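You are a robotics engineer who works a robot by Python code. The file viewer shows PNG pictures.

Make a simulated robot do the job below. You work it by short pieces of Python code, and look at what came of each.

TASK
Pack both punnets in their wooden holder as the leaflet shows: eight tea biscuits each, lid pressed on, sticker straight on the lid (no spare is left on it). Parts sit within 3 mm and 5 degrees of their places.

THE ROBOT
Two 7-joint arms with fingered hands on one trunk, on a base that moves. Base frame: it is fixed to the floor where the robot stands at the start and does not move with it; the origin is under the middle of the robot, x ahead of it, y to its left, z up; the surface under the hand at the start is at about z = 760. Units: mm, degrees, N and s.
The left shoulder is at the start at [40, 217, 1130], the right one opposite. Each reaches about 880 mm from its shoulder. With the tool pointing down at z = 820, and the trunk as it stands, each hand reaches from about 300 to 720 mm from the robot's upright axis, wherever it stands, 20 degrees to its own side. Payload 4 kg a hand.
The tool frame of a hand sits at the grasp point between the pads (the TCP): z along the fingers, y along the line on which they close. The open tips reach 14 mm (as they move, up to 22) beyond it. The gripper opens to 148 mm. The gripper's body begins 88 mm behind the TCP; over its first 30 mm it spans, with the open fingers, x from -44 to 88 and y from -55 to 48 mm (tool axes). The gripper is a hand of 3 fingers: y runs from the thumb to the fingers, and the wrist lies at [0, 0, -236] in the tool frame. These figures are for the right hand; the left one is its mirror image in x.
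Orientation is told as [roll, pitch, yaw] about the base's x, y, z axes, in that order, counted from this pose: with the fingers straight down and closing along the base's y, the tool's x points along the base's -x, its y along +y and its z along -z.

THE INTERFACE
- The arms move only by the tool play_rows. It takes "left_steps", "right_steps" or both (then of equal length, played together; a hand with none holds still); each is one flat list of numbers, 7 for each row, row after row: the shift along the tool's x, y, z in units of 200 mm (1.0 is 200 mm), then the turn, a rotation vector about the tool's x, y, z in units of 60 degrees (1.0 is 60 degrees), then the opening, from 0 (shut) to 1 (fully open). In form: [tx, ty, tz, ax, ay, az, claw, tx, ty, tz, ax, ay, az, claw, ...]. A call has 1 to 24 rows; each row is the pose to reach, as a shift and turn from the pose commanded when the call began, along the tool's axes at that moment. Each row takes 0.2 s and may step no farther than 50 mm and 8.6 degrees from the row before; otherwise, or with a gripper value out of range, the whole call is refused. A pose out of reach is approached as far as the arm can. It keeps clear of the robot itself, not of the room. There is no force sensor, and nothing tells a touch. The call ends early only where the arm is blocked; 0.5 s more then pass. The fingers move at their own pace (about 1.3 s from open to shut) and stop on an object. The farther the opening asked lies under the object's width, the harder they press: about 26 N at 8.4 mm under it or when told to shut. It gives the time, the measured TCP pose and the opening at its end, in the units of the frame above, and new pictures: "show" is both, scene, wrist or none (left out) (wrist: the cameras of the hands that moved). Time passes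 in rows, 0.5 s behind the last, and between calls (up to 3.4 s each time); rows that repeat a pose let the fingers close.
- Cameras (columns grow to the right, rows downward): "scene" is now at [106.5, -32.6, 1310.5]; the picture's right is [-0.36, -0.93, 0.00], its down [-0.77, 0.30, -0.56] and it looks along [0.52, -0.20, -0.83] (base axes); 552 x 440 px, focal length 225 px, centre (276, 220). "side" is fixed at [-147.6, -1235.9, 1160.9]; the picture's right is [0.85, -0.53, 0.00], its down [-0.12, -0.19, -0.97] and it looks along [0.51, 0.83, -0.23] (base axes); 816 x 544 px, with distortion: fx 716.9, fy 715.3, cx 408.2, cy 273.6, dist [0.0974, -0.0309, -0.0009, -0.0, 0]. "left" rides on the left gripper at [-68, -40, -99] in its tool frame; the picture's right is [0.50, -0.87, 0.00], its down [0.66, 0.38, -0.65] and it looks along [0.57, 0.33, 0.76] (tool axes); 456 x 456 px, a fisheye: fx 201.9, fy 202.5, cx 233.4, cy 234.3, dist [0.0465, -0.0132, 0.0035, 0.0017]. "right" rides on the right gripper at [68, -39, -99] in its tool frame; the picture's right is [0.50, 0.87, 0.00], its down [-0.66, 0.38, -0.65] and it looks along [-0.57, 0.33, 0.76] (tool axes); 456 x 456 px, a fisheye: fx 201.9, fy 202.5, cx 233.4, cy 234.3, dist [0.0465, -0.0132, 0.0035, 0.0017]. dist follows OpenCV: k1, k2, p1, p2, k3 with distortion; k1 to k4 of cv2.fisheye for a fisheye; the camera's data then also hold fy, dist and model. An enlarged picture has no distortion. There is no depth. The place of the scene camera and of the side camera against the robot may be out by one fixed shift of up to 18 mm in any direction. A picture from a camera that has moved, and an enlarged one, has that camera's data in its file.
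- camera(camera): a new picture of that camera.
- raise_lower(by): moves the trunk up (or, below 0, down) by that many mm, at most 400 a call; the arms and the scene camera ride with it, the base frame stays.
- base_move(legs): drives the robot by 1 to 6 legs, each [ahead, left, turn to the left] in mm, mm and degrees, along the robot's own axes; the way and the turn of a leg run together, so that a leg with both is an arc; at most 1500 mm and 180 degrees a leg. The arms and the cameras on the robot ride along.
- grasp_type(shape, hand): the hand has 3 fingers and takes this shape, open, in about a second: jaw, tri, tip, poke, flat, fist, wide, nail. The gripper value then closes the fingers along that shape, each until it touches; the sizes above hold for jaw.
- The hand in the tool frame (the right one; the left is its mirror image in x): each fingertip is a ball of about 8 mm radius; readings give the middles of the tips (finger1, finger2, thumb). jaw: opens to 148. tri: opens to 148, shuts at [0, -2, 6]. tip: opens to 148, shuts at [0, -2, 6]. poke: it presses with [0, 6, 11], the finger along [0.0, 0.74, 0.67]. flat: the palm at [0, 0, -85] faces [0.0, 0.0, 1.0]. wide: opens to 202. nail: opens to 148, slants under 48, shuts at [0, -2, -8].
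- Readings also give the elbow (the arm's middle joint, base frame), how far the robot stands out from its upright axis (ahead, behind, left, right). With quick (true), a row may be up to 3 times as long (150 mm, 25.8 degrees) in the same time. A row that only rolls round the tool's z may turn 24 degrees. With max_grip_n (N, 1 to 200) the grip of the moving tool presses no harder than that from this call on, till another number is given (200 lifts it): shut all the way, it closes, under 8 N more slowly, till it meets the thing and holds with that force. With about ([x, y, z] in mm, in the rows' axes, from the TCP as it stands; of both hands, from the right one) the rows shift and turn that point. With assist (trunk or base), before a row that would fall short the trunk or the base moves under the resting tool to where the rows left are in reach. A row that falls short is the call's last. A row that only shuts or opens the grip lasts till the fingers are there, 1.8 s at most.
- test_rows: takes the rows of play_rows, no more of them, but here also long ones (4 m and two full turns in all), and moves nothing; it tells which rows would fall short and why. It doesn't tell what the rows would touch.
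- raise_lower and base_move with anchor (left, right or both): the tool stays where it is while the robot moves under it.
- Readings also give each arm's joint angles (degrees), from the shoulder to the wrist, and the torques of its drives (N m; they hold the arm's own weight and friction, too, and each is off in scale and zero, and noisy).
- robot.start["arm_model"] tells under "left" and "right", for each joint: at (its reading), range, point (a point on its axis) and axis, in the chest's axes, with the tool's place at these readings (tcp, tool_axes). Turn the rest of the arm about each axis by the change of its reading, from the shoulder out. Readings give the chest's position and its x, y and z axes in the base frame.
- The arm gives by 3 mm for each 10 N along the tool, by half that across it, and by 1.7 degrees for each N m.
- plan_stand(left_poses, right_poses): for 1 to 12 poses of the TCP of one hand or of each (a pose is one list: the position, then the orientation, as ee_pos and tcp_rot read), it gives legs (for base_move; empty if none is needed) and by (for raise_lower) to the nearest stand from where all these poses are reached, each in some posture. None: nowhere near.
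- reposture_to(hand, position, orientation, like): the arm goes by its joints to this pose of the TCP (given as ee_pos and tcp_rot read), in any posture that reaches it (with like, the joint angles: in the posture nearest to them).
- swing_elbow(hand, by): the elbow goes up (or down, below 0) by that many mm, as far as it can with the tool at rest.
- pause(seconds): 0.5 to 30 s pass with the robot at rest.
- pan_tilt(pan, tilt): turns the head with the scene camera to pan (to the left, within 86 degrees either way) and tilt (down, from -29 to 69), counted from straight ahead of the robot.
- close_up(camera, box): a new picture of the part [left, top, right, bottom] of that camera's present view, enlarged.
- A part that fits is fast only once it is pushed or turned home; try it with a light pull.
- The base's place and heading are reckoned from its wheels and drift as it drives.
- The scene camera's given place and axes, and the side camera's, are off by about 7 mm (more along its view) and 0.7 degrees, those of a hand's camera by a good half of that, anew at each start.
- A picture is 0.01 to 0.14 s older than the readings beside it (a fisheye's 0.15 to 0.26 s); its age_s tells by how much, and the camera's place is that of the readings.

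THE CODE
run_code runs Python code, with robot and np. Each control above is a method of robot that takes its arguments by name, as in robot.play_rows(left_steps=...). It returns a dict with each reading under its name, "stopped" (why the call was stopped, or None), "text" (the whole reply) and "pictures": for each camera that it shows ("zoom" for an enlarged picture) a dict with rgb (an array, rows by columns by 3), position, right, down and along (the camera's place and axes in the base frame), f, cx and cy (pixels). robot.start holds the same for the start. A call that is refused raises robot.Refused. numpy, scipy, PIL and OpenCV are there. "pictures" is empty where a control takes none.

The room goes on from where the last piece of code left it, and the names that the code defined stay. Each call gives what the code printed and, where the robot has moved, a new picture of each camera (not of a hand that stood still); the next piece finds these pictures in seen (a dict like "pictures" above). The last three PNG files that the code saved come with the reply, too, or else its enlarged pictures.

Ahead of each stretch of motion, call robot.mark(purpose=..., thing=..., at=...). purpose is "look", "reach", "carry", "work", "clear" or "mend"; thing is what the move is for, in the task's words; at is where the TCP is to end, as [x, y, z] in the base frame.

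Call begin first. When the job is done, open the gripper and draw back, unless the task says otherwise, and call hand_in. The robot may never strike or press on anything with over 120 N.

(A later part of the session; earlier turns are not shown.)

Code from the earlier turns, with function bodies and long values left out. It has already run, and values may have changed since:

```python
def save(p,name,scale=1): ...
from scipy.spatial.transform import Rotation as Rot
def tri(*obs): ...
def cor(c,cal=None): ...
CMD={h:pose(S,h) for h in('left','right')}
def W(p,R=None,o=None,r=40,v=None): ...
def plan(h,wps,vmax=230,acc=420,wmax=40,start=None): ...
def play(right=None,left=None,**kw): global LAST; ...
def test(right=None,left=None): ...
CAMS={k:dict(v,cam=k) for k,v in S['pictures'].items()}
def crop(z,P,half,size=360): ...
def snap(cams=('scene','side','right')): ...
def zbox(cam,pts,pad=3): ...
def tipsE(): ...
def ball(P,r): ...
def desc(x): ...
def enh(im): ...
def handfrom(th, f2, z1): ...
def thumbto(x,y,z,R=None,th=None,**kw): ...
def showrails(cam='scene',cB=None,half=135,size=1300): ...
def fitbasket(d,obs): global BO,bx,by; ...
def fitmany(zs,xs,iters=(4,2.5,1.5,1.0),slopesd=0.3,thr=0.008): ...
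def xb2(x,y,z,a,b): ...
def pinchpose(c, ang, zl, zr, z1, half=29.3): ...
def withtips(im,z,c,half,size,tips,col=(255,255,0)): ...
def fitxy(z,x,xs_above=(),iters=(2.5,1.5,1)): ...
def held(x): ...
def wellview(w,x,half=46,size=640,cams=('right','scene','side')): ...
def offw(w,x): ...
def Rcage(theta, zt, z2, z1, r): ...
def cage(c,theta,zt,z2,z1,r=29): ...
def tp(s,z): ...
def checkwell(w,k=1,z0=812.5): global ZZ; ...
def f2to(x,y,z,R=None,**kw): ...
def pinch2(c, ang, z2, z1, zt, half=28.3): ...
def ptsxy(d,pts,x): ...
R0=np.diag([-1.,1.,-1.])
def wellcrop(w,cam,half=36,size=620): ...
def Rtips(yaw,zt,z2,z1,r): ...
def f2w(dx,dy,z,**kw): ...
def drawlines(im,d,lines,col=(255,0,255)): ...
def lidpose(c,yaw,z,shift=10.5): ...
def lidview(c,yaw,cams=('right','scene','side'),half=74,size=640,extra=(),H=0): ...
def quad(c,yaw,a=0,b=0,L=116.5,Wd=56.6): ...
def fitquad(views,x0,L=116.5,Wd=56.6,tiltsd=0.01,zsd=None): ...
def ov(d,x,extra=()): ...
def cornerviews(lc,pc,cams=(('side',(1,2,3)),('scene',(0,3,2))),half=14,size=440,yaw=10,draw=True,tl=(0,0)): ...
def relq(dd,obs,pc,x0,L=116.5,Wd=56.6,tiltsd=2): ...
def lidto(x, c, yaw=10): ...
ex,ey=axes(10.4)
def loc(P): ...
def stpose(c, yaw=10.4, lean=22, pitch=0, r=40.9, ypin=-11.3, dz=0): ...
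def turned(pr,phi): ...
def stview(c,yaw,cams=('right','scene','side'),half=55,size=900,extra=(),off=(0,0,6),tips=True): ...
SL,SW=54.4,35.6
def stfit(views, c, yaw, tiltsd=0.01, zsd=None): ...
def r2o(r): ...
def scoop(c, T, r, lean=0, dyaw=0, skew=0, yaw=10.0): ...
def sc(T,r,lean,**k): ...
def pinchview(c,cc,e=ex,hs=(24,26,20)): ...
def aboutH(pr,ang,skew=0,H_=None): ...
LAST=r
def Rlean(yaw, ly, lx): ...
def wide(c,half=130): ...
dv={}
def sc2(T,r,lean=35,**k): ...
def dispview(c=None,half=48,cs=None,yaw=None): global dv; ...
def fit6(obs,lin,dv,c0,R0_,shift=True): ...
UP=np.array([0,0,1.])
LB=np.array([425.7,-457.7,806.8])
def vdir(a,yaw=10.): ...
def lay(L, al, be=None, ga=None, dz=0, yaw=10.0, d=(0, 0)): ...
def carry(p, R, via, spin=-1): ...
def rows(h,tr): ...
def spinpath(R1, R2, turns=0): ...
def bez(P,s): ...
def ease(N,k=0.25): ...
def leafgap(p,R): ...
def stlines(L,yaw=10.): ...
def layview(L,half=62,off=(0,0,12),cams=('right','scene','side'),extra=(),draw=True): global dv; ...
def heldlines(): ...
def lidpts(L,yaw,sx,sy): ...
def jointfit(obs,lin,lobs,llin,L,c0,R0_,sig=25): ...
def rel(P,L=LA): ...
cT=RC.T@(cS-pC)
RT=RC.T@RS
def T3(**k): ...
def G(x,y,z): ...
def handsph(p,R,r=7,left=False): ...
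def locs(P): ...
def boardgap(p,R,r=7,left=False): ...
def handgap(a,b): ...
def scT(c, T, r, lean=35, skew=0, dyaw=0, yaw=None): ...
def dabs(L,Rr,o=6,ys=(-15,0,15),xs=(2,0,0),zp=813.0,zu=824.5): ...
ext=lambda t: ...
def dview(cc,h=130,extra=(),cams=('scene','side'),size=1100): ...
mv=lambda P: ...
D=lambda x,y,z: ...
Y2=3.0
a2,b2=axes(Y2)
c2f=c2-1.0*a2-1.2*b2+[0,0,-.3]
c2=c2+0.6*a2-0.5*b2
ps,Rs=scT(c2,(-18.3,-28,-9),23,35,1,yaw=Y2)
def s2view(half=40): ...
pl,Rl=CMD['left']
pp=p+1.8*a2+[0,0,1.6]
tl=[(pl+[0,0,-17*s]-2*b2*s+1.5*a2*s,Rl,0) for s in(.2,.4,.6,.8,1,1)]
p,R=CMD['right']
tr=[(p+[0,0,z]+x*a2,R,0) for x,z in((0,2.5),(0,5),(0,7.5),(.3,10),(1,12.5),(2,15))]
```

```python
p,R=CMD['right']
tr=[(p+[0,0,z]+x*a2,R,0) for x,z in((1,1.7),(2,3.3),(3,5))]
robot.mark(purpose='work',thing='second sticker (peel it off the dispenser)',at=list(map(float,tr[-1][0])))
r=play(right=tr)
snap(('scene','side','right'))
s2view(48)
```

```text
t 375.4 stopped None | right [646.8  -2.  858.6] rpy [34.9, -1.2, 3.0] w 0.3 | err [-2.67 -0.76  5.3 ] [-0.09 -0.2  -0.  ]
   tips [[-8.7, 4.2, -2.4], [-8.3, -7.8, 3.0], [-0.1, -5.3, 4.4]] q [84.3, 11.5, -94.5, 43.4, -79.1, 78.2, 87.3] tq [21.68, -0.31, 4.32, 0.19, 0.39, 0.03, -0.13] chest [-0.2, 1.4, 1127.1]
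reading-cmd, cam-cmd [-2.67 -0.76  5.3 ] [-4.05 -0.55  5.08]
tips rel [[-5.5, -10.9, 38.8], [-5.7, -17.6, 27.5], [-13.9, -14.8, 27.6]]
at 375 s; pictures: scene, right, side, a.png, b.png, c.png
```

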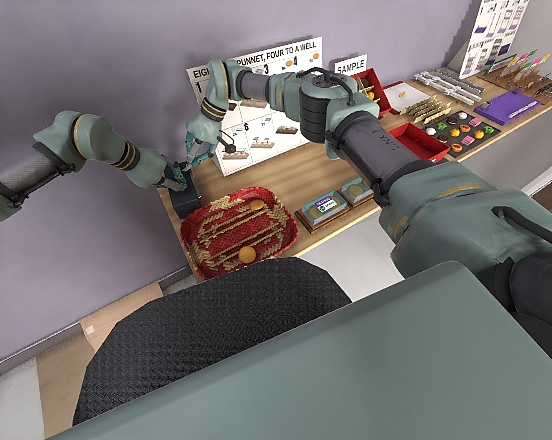

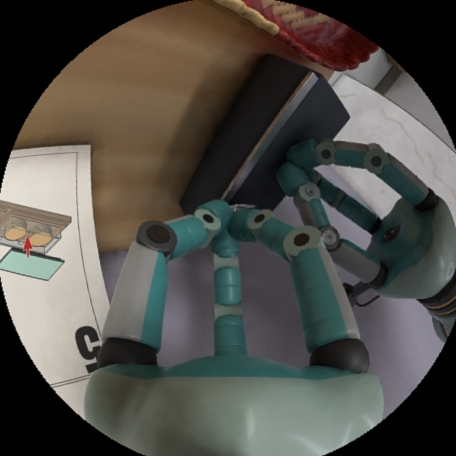

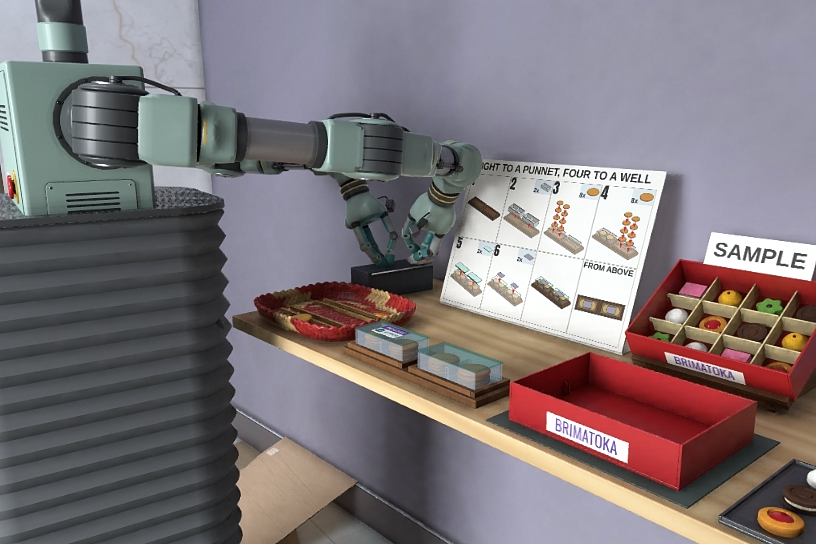

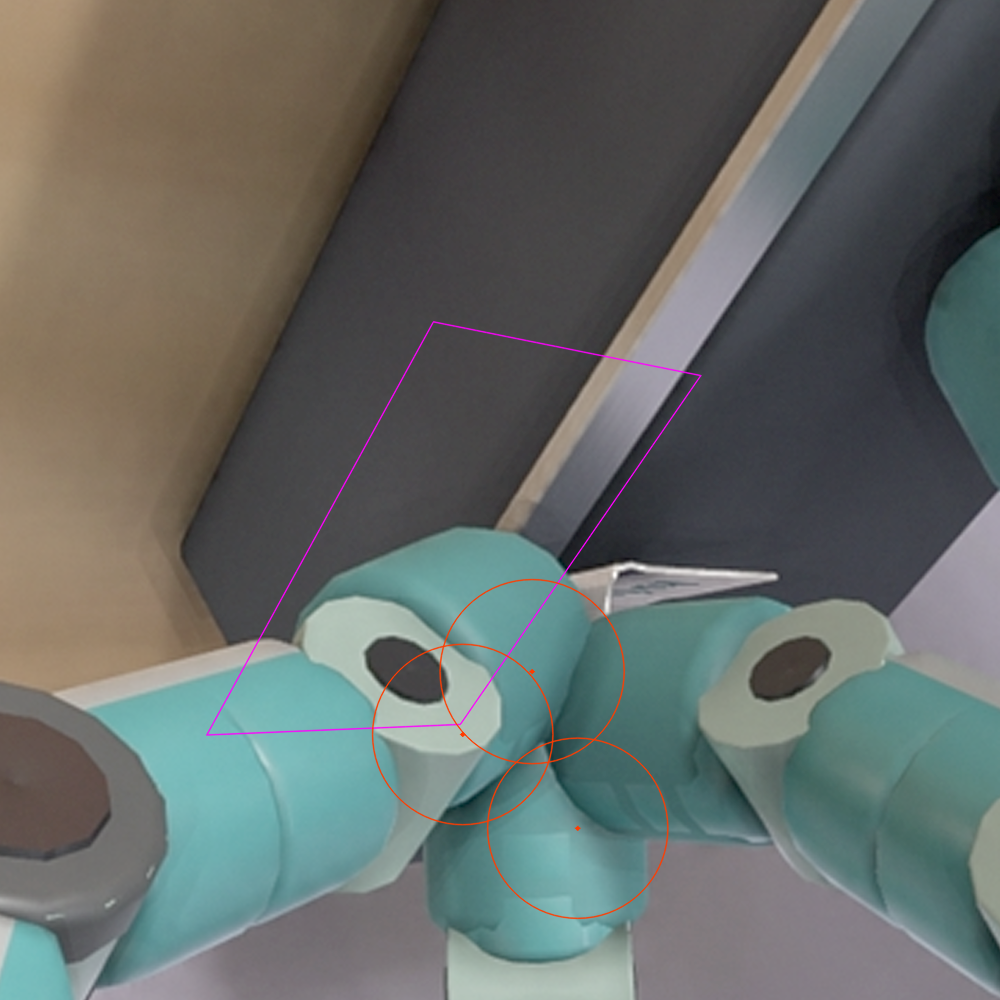

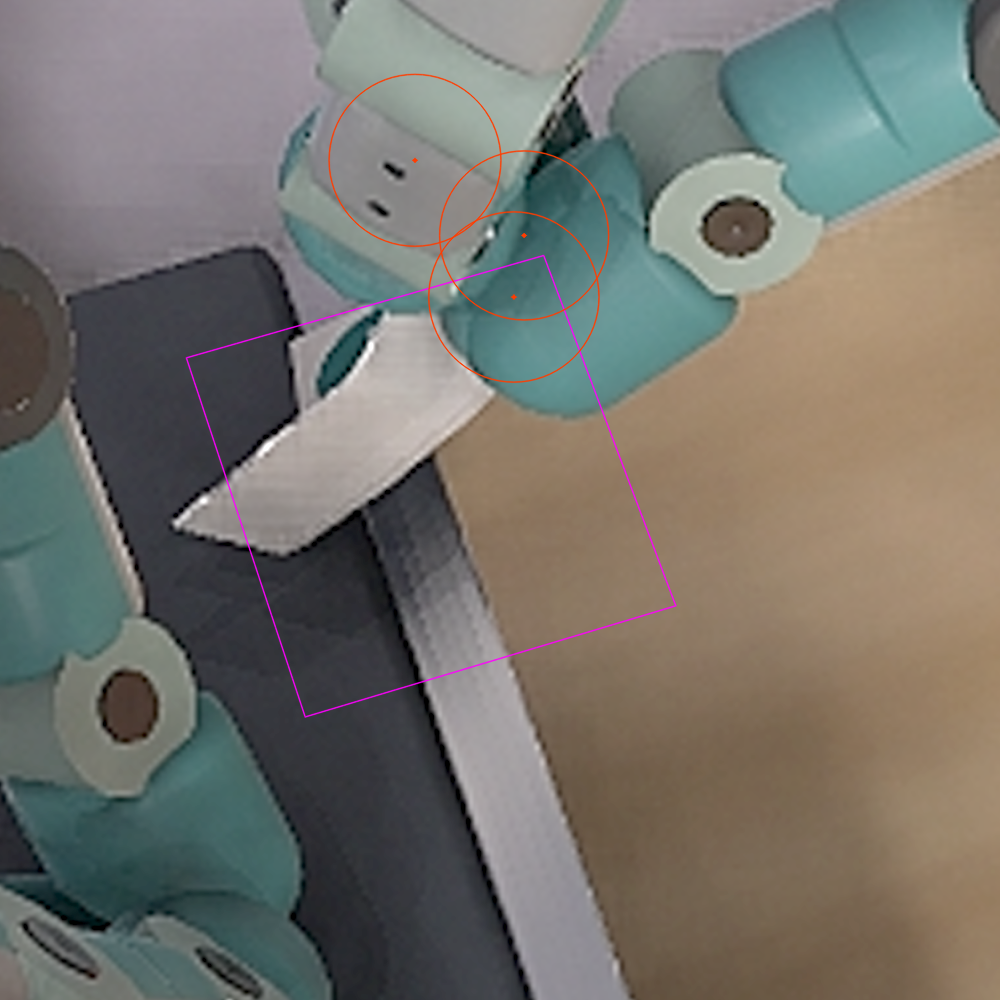

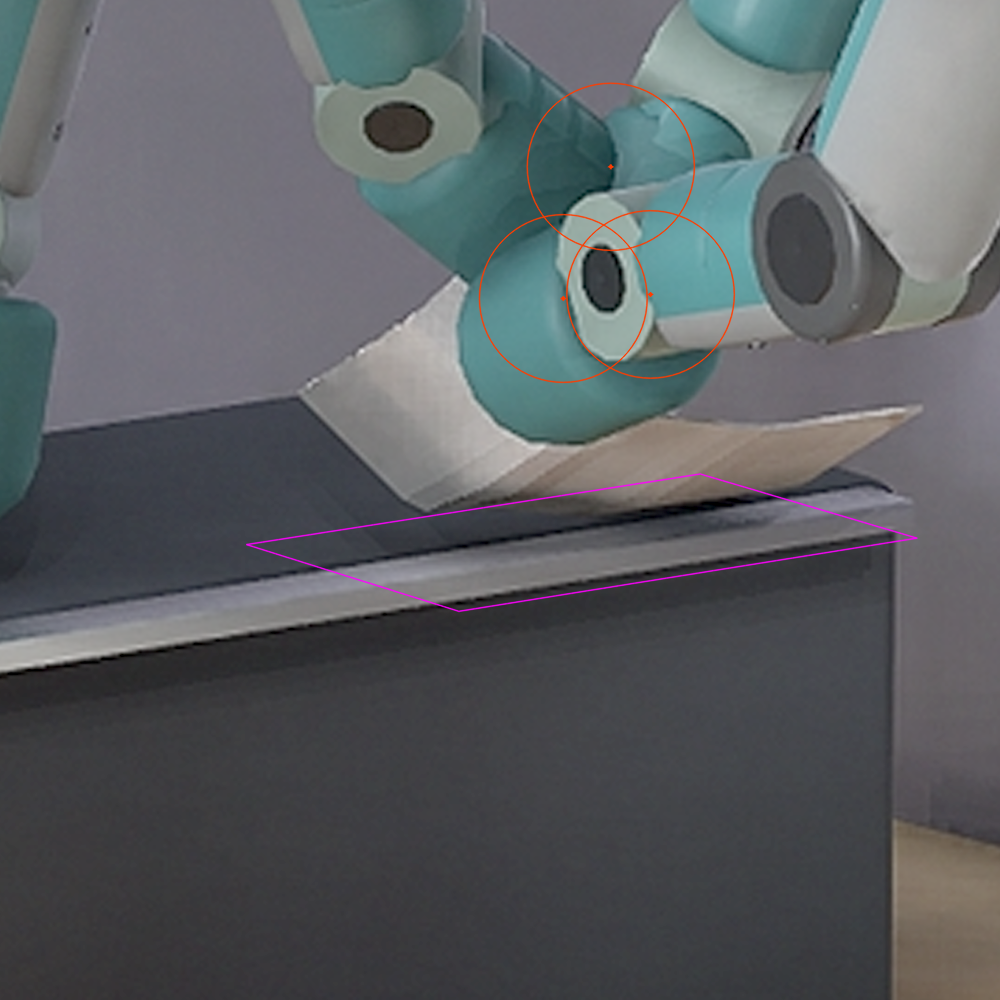

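```python
rr=robot.camera(camera='right'); print(rr['text'][:1500])
snap(('scene','side','right','left'))
cc=c2+[0,0,16]-4*a2
for cam,n in zip(('right','scene','side'),'abc'):
    z=zbox(cam,ball(cc,60),3); d=crop(z,cc,48,1000); dv[cam]=d; save(enh(d['rgb']).copy(),n+'.png')
```

```text
taken
reading-cmd, cam-cmd [-2.67 -0.76  5.3 ] [-4.05 -0.55  5.08]
at 375 s; pictures: a.png, b.png, c.png
```

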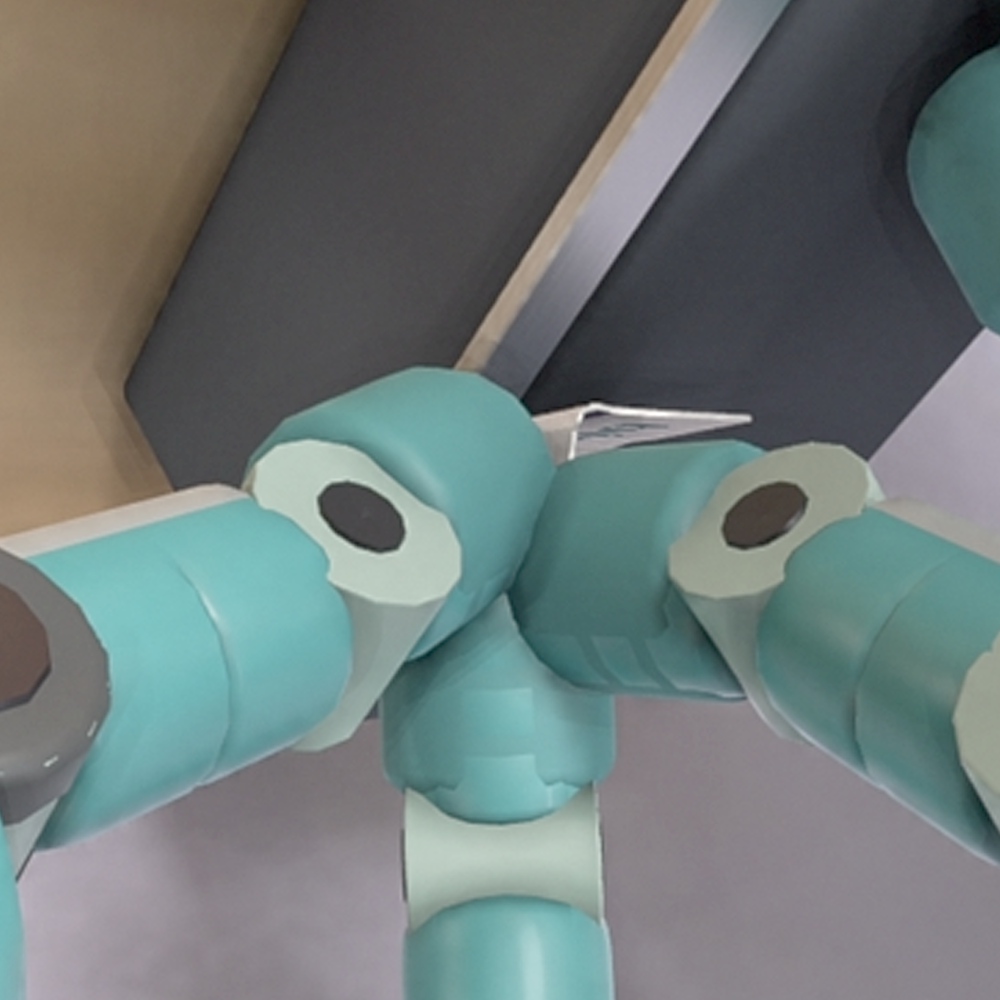

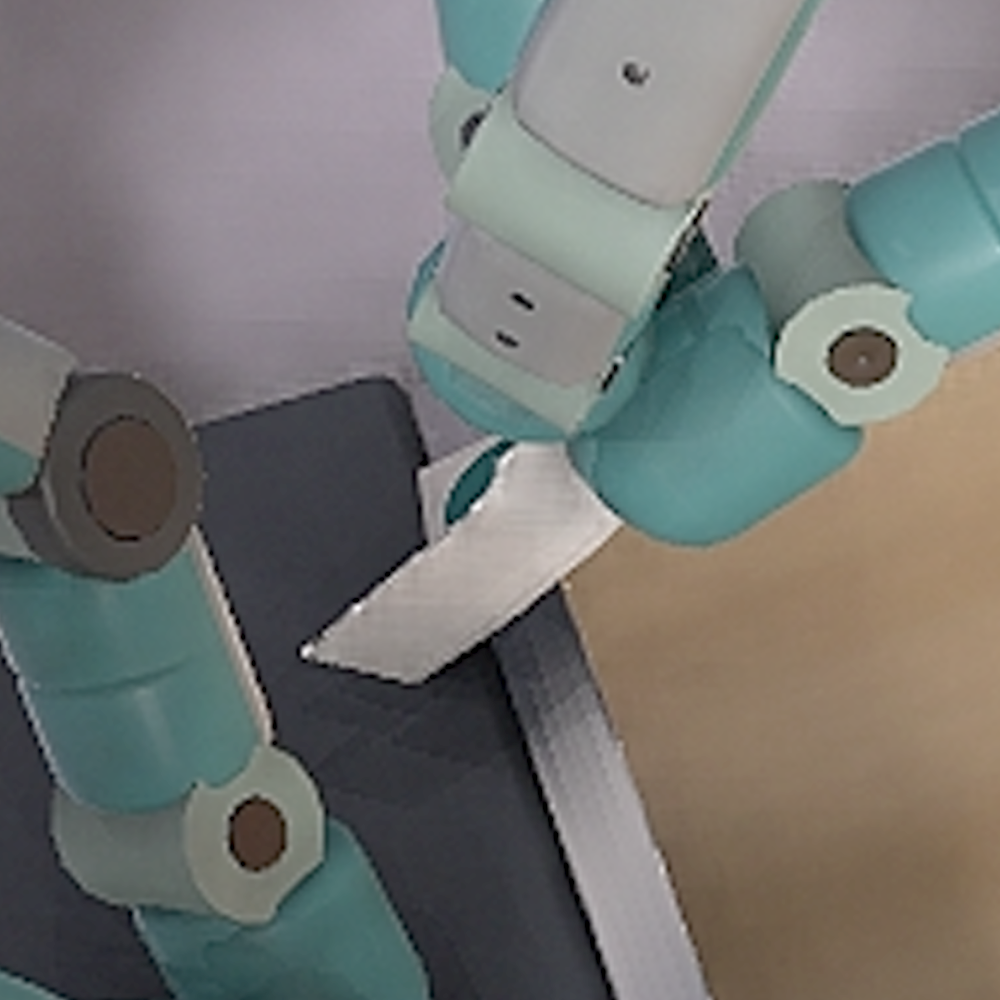

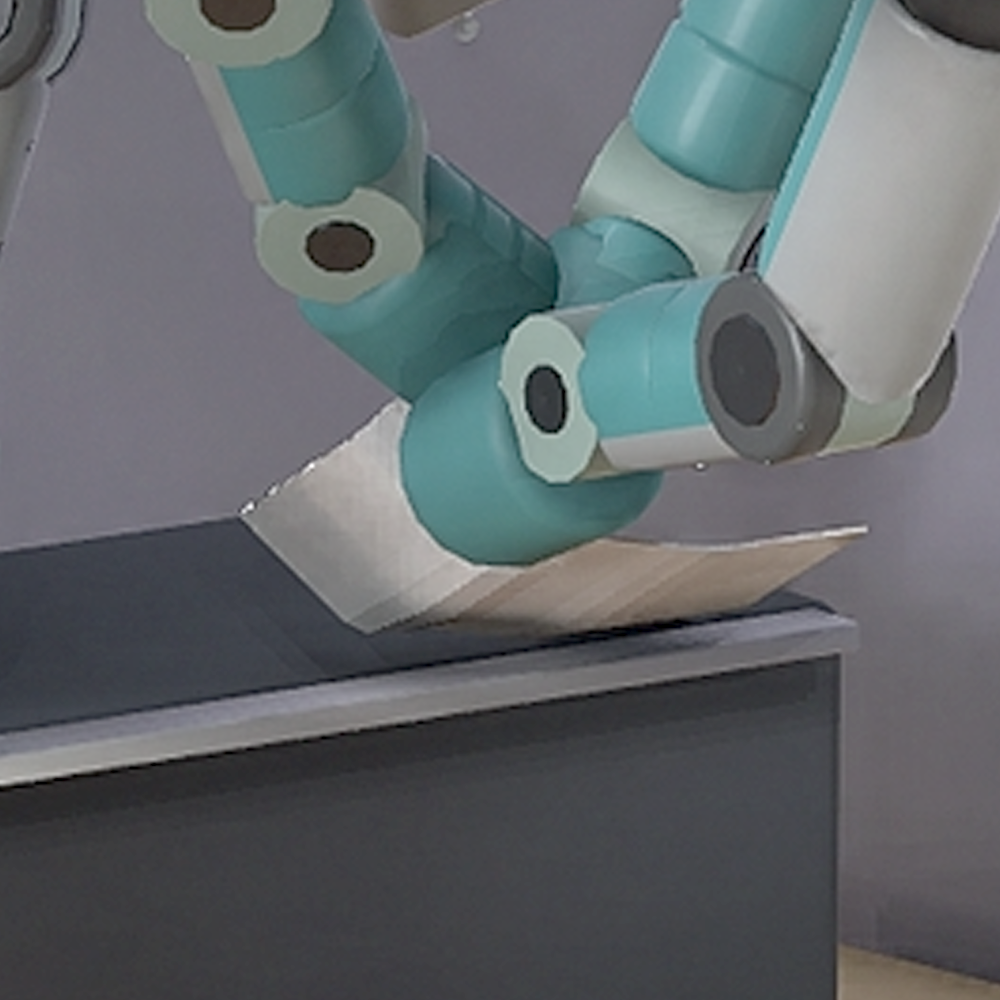

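```python
p,R=CMD['right']; pl,Rl=CMD['left']
tgt=p+[0,0,52]-36*ex-16*ey
tr=plan('right',[W(p+[0,0,28]-4*ex-3*ey,None,0,r=14,v=45),W(tgt,R,0,v=80)],acc=200)
tl=[(pl,Rl,0)]*2+plan('left',[W(pl+[0,0,48]+6*ey,Rl,0,v=60)])
N=max(len(tl),len(tr)); ext=lambda t:t+[t[-1]]*(N-len(t))
gp=[float(handgap(handsph(a[0],a[1],7),handsph(np.r_[b[0][:2]+[-5,5],max(b[0][2],833)],b[1],7,True))) for a,b in zip(ext(tr),ext(tl))]; gb=[float(boardgap(a[0],a[1],7)[0]) for a in tr]
print(gp,gb); assert min(gp)>8 and min(gb)>8
robot.mark(purpose='carry',thing='second sticker',at=list(map(float,tgt)))
r=play(right=tr,left=tl)
snap(('scene','side','right','left'))
cc=CMD['right'][0]+[0,0,-24]+8*ex+10*ey
for cam,n in zip(('right','scene','side'),'abc'):
    z=zbox(cam,ball(cc,62),3); d=crop(z,cc,50,1000); dv[cam]=d; save(enh(d['rgb']).copy(),n+'.png')
```

```text
[13.4, 13.3, 15.3, 18.8, 24.0, 32.2, 36.8, 38.0] [19.5, 21.7, 24.2, 27.4, 34.0, 44.5, 52.6, 55.4]
t 378.4 stopped None | right [617.5 -23.9 903.8] rpy [35.1, -0.8, 3.1] w 0.3 | err [ 0.55 -0.42 -1.5 ] [0.09 0.21 0.1 ]
   tips [[-9.0, 5.5, -3.3], [-8.3, -7.8, 3.0], [0.4, -4.4, 4.7]] q [89.4, 21.8, -94.4, 64.1, -80.7, 75.4, 99.8] tq [20.59, -0.2, 5.86, 0.34, 0.3, -0.08, -0.09] chest [6.0, 1.3, 1126.9]
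t 378.4 stopped None | left [599.1  51.6 858.2] rpy [-24.4, 11.9, 46.8] w 0.0 | err [-1.67  3.77 -0.8 ] [-0.11 -0.2   0.04]
   tips [[-3.9, 1.6, 5.3], [6.3, 1.0, 5.6], [0.0, -7.7, 5.7]] q [78.1, 27.8, -80.2, 84.1, -117.3, 78.6, -8.9] tq [19.21, 1.44, 8.1, -0.41, -0.09, -0.45, -0.15] chest [6.0, 1.3, 1126.9]
reading-cmd, cam-cmd [ 0.55 -0.42 -1.5 ] [-1.24 -1.45 -1.2 ]
at 378 s; pictures: scene, right, left, side, a.png, b.png, c.png
```

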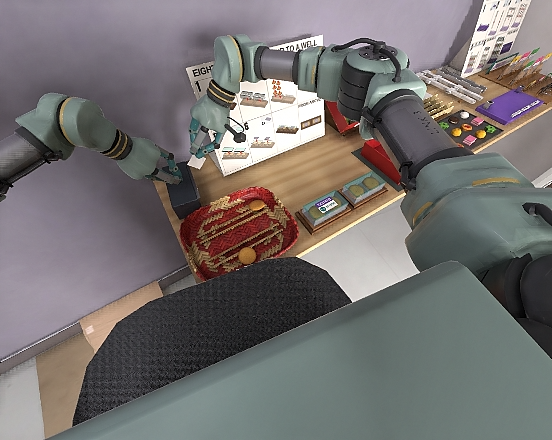

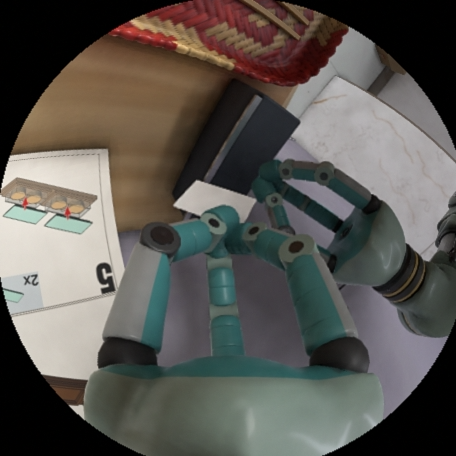

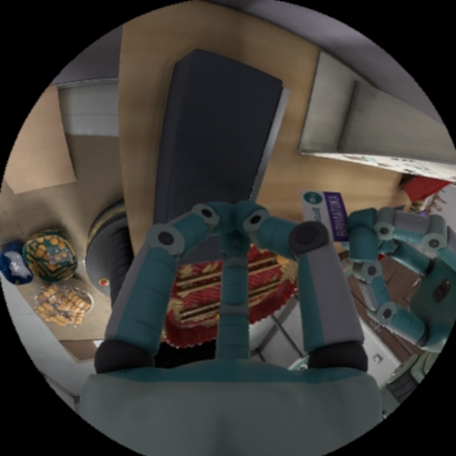

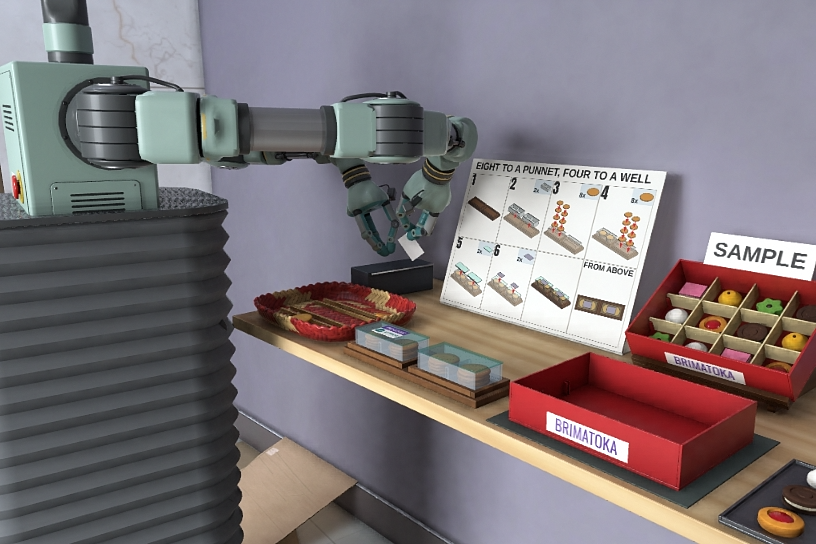

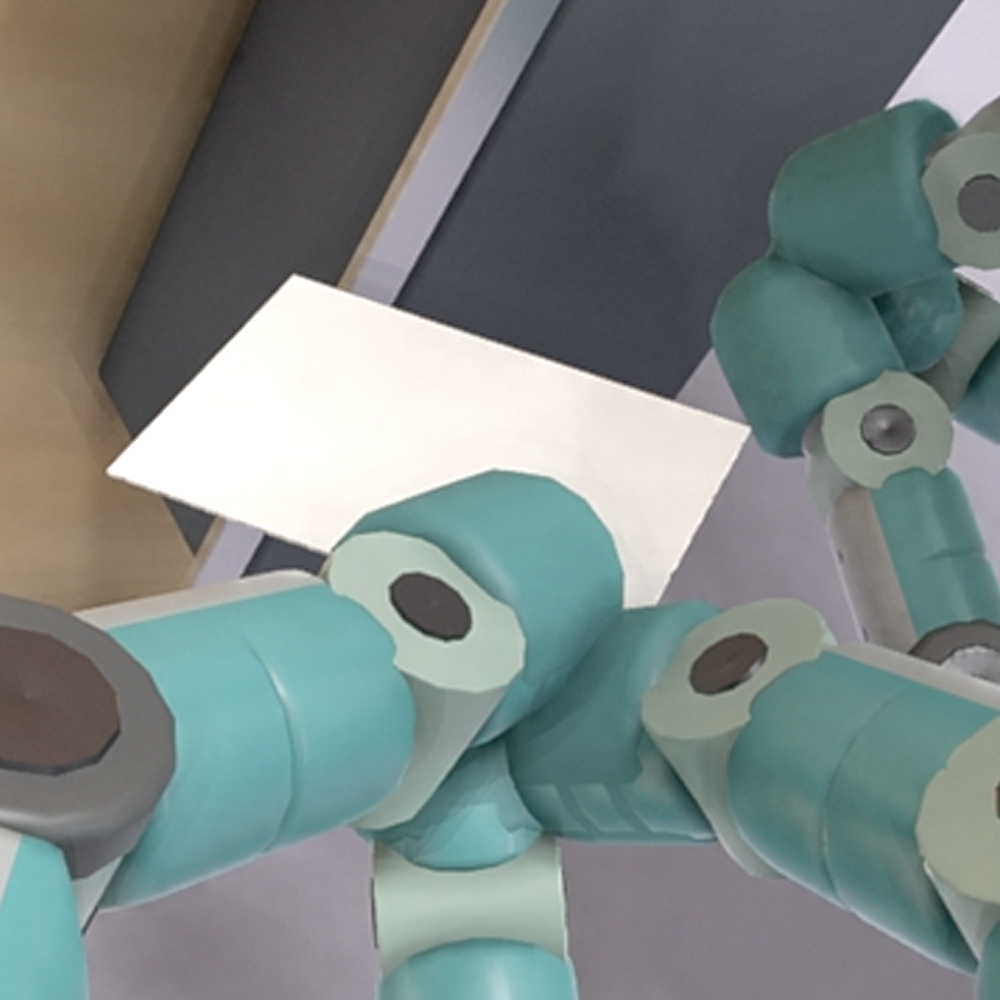

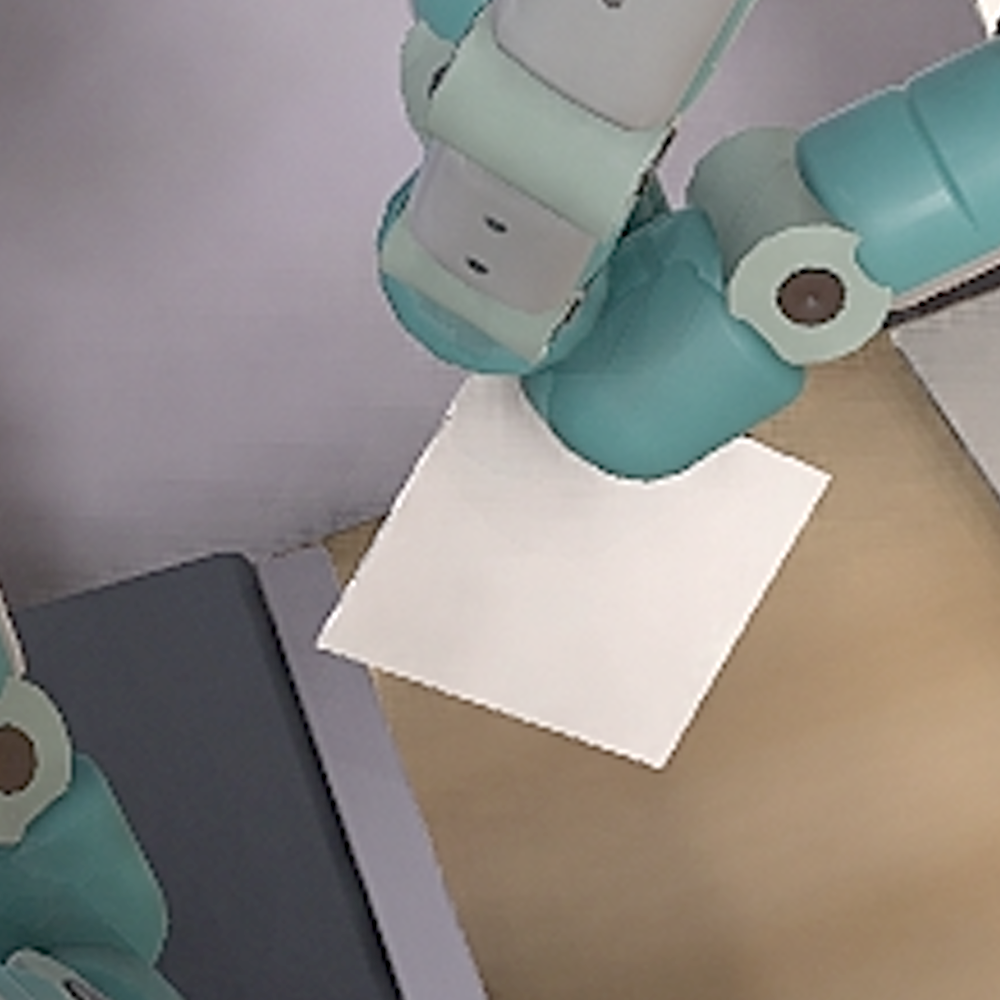

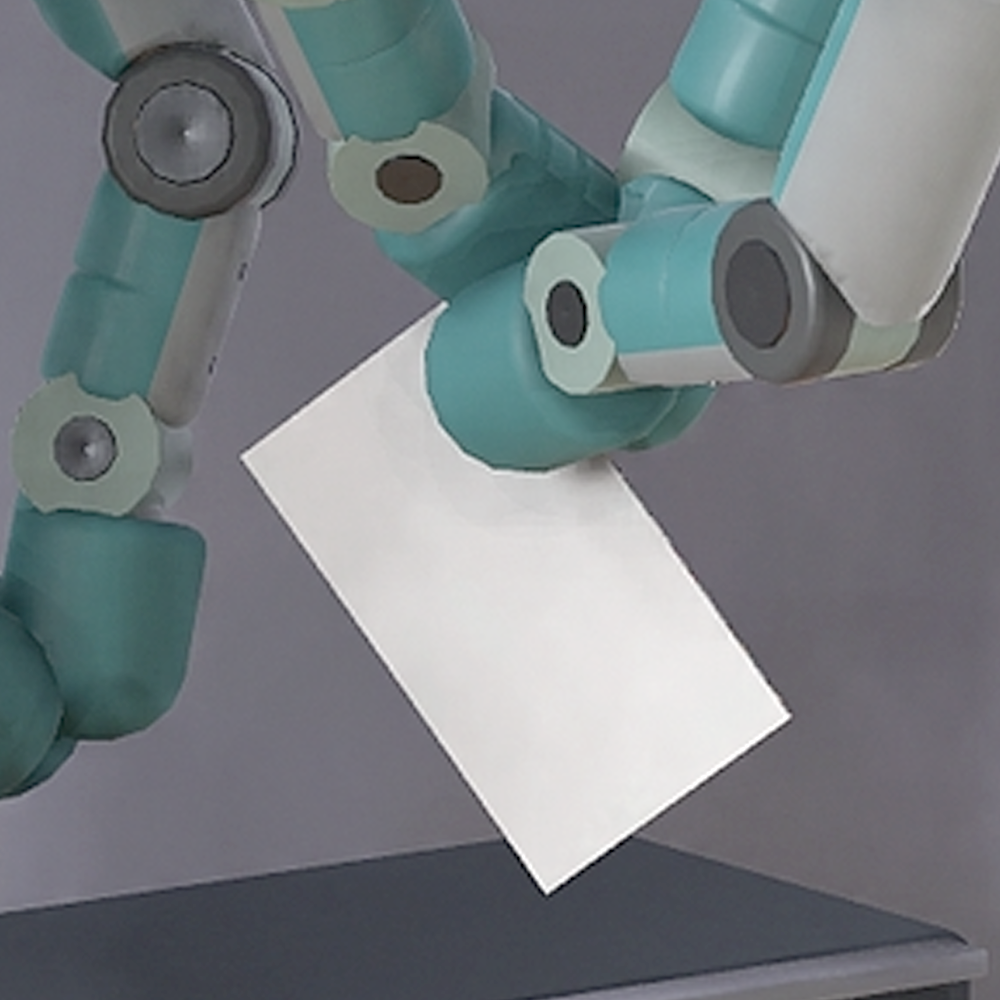

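```python
obs=[('right',(-1,1),(751,429)),('scene',(-1,1),(317,646)),('side',(-1,1),(241,457)),('right',(1,1),(293,274)),('scene',(1,1),(662,769)),('side',(1,1),(547,895)),('right',(1,-1),(107,471)),('scene',(1,-1),(832,477)),('side',(1,-1),(792,716))]
lin=[('right',(-1,1),(-1,-1),(661,601)),('scene',(-1,1),(-1,-1),(470,378)),('side',(-1,1),(-1,-1),(442,301)),('right',(1,-1),(-1,-1),(330,553)),('scene',(1,-1),(-1,-1),(745,436)),('side',(1,-1),(-1,-1),(612,462))]
Pk={s:tri(*[(cor(dv[k]),uv) for k,s2,uv in obs if s2==s]) for s in((-1,1),(1,1),(1,-1))}; print(Pk)
u=Pk[(1,1)][0]-Pk[(-1,1)][0]; v=Pk[(1,1)][0]-Pk[(1,-1)][0]; print(np.linalg.norm(u),np.linalg.norm(v))
u/=np.linalg.norm(u); v-=u*(u@v); v/=np.linalg.norm(v)
cS,RS=fit6(obs,lin,dv,(Pk[(-1,1)][0]+Pk[(1,-1)][0])/2,np.array([u,v,np.cross(u,v)]).T)
pc,Rc=CAMS['right']['tcp'],CAMS['right']['R']
cT1,RT1=cT.copy(),RT.copy()
cT=Rc.T@(cS-pc); RT=Rc.T@RS
print(cS,RS); print('in tool',cT,RT)
print('tips in sticker frame',(np.array(LAST['right_fingertips'])-cT)@RT)
print('tcp in sticker frame',-cT@RT,'tool z in sticker frame',RT[2])
for nm,d in(('f1',[.866,.5,0]),('f2',[-.866,.5,0]),('th',[0,-1,0]),('cam',[.866,-.5,0])): print(nm,np.array(d)@RT)
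```

```text
{(-1, 1): (array([605.57,   8.41, 884.76]), array([1.49, 0.97, 0.58])), (1, 1): (array([625.74, -16.96, 841.86]), array([1.45, 1.11, 0.42])), (1, -1): (array([637.75, -43.17, 863.39]), array([1.48, 1.15, 0.39]))}
53.77039032318851 35.986371904854664
res [ 1.  -0.5  0.2 -0.3 -0.7 -1.1 -0.6  0.7  0.7 -0.3  0.9  0.4 -0.5 -0.2 -0.4  0.1  0.3  1.3 -0.2  0.8  0.6  0.2  0.9  0.   0.7  1.   1.7  0.4 -0.5 -0.   0. ] vb -4.6 shifts [ 7.08 10.38 17.39  4.15 -4.78 -0.04]
[622.56 -16.41 873.31] [[ 0.38 -0.34  0.86]
 [-0.47  0.73  0.5 ]
 [-0.8  -0.6   0.11]]
in tool [ -5.89 -11.96  29.89] [[-0.34  0.31 -0.89]
 [-0.86  0.27  0.43]
 [ 0.37  0.91  0.18]]
tips in sticker frame [[-26.34 -26.53   4.29]
 [-12.76 -24.14  -0.9 ]
 [-18.04 -18.95  -6.84]]
tcp in sticker frame [-23.45 -22.17  -5.45] tool z in sticker frame [0.37 0.91 0.18]
f1 [-0.73  0.41 -0.55]
f2 [-0.14 -0.14  0.98]
th [ 0.86 -0.27 -0.43]
cam [ 0.14  0.14 -0.98]
at 378 s; pictures: none, as the robot has not moved
```

```python
p1,R1=CMD['right']
p,R=lay(LB,60,dz=10,yaw=190); f,sp=spinpath(R1,R,0); print(sp,p,Rot.from_matrix(R@R0.T).as_euler('xyz',degrees=True),'wrist',p+R@[0,0,-236])
trc=[(bez([p1,p1+[-140,-70,15],p+[10,60,75],p],s),f(s),0) for s in ease(24,.2)]
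print(max(np.degrees(Rot.from_matrix(a[1].T@b[1]).magnitude()) for a,b in zip(trc[:-1],trc[1:])),max(np.linalg.norm(a[0]-b[0]) for a,b in zip(trc[:-1],trc[1:])))
print([float(boardgap(a[0],a[1],7)[0]) for a in trc])
print([int(min((a[0]+a[1]@(cT+RT@[x*SL/2,y*SW/2,0]))[2] for x in(-1,1) for y in(-1,1))) for a in trc])
print([int((lambda C,r:(C[:,2]-r).min())(*handsph(a[0],a[1],7))) for a in trc])
print([float(handgap(handsph(a[0],a[1],7),handsph(*CMD['left'],7,True))) for a in trc[:6]])
test(right=trc)
p2,R2=lay(LB,86,0,0,yaw=190); test(right=trc[1::2]+plan('right',[W(p2,R2,0)],start=trc[-1]))
```

```text
-143.5192382660623 [ 436.57 -479.59  849.49] [ -1.46 -45.62 160.71] wrist [ 593.73 -540.98 1014.51]
7.801557253612708 31.79786926500133
[57.3, 62.7, 71.3, 83.0, 98.9, 113.0, 125.6, 137.4, 148.7, 159.4, 169.6, 179.4, 186.1, 186.3, 183.1, 179.6, 175.9, 172.2, 168.6, 165.3, 162.8, 161.0, 159.4, 158.5]
[842, 843, 844, 846, 848, 850, 852, 854, 855, 855, 856, 855, 855, 853, 851, 848, 845, 840, 835, 829, 824, 820, 818, 817]
[887, 887, 889, 890, 892, 893, 895, 895, 896, 896, 895, 893, 891, 888, 884, 879, 873, 866, 858, 849, 841, 834, 830, 829]
[33.7, 37.2, 44.5, 58.5, 80.7, 104.7]
24 rows: right hand would fall short: row 23, 24 (row 23: joint 3, 6 at its end (1 is at the shoulder); short by 5.0 mm and 2.0 degrees; the last pose is in reach with the trunk moved by -50.0 mm; with assist the robot looks for a place from which the rows are in reach)
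right fingertips at the last pose, as now bent (base frame): [[430.0, -483.0, 857.0], [431.0, -470.0, 854.0], [435.0, -475.0, 846.0]]
19 rows: right hand would fall short: row 12 (row 12: joint 3, 6 at its end (1 is at the shoulder); short by 7.0 mm and 3.0 degrees; another posture of the arm reaches the last pose; with assist the robot looks for a place from which the rows are in reach)
right fingertips at the last pose, as now bent (base frame): [[433.0, -483.0, 827.0], [435.0, -469.0, 826.0], [442.0, -474.0, 820.0]]
at 378 s; pictures: scene, side
```

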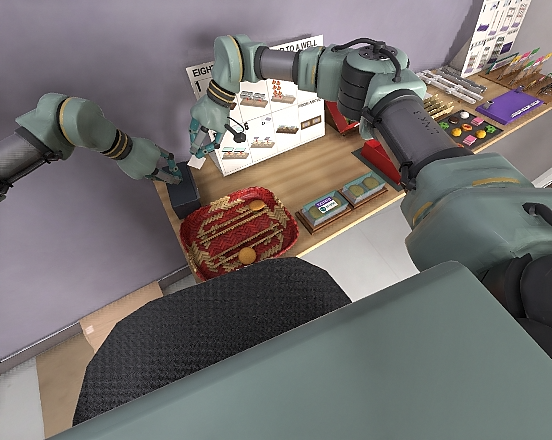

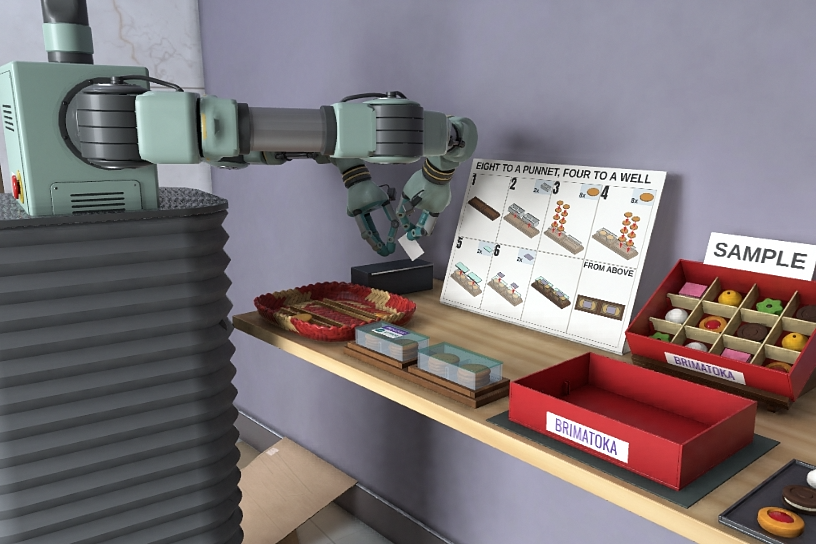

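```python
for al in(66,70):
    p,R=lay(LB,al,dz=10,yaw=190); f,sp=spinpath(R1,R,0); print(al,sp,p)
    trc=[(bez([p1,p1+[-140,-70,15],p+[10,60,75],p],s),f(s),0) for s in ease(24,.2)]
    print(max(np.degrees(Rot.from_matrix(a[1].T@b[1]).magnitude()) for a,b in zip(trc[:-1],trc[1:])))
    test(right=trc)
    st=[lay(LB,al,dz=0.5,yaw=190),lay(LB,al,52,46,yaw=190),lay(LB,al+2,38,28,yaw=190),lay(LB,al+6,22,8,yaw=190),lay(LB,84,0,0,yaw=190)]
    test(right=trc[1::2]+[(s[0],s[1],0) for s in st])
    for s in st:
        C,rad=handsph(s[0],s[1],7); print(int((C[:,2]-rad)[np.r_[3:15,20:32,37:49,51:len(C)]].min()),np.round(C[-2]))
```

```text
66 -146.7207634313479 [ 433.15 -480.19  851.9 ]
7.893598577614849
24 rows: every row is in reach
right fingertips at the last pose, as now bent (base frame): [[426.0, -484.0, 858.0], [427.0, -470.0, 856.0], [432.0, -476.0, 849.0]]
17 rows: every row is in reach
right fingertips at the last pose, as now bent (base frame): [[434.0, -482.0, 827.0], [436.0, -469.0, 826.0], [442.0, -474.0, 820.0]]
823 [ 559. -486.  878.]
819 [ 565. -485.  874.]
815 [ 567. -485.  873.]
810 [ 566. -485.  876.]
808 [ 552. -487.  895.]
70 -148.80260758152463 [ 430.75 -480.62  853.3 ]
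7.958550230163666
24 rows: every row is in reach
right fingertips at the last pose, as now bent (base frame): [[423.0, -484.0, 859.0], [425.0, -471.0, 857.0], [430.0, -476.0, 850.0]]
17 rows: every row is in reach
right fingertips at the last pose, as now bent (base frame): [[434.0, -482.0, 827.0], [436.0, -469.0, 826.0], [442.0, -474.0, 820.0]]
826 [ 554. -487.  888.]
821 [ 561. -486.  883.]
816 [ 563. -485.  883.]
811 [ 561. -486.  885.]
808 [ 552. -487.  895.]
at 378 s; pictures: scene, side
```

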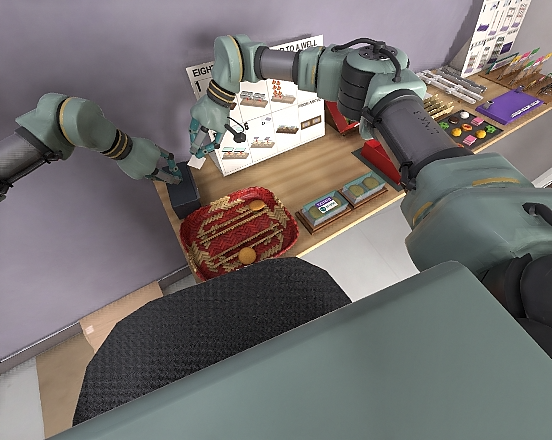

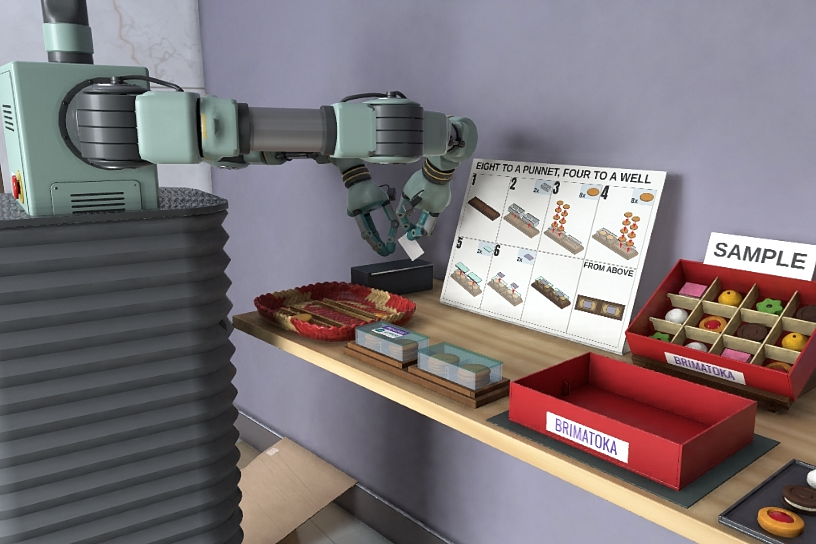

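```python
AL=68
p,R=lay(LB,AL,dz=10,yaw=190); f,sp=spinpath(R1,R,0)
trc=[(bez([p1,p1+[-140,-70,15],p+[10,60,75],p],s),f(s),0) for s in ease(24,.2)]
robot.mark(purpose='carry',thing='second sticker (to the right lid)',at=list(map(float,p)))
r=play(right=trc)
snap()
layview(LB,extra=heldlines())
```

```text
t 384.8 stopped None | right [ 432.5 -480.7  853.6] rpy [-6.6, -38.8, 164.1] w 0.3 | err [ 0.54 -0.3   0.98] [ 0.18  0.23 -0.05]
   tips [[-12.8, 6.2, -0.5], [-7.5, -11.4, 4.3], [0.9, 1.1, 3.5]] q [94.3, 47.1, -130.1, 42.8, -99.3, 134.3, -133.6] tq [17.12, -0.77, 3.17, -1.86, 0.1, 0.25, -0.07] chest [6.7, -1.3, 1127.4]
reading-cmd, cam-cmd [ 0.54 -0.3   0.98] [ 0.84 -0.66 -0.62]
at 385 s; pictures: scene, right, side, a.png, b.png, c.png
```

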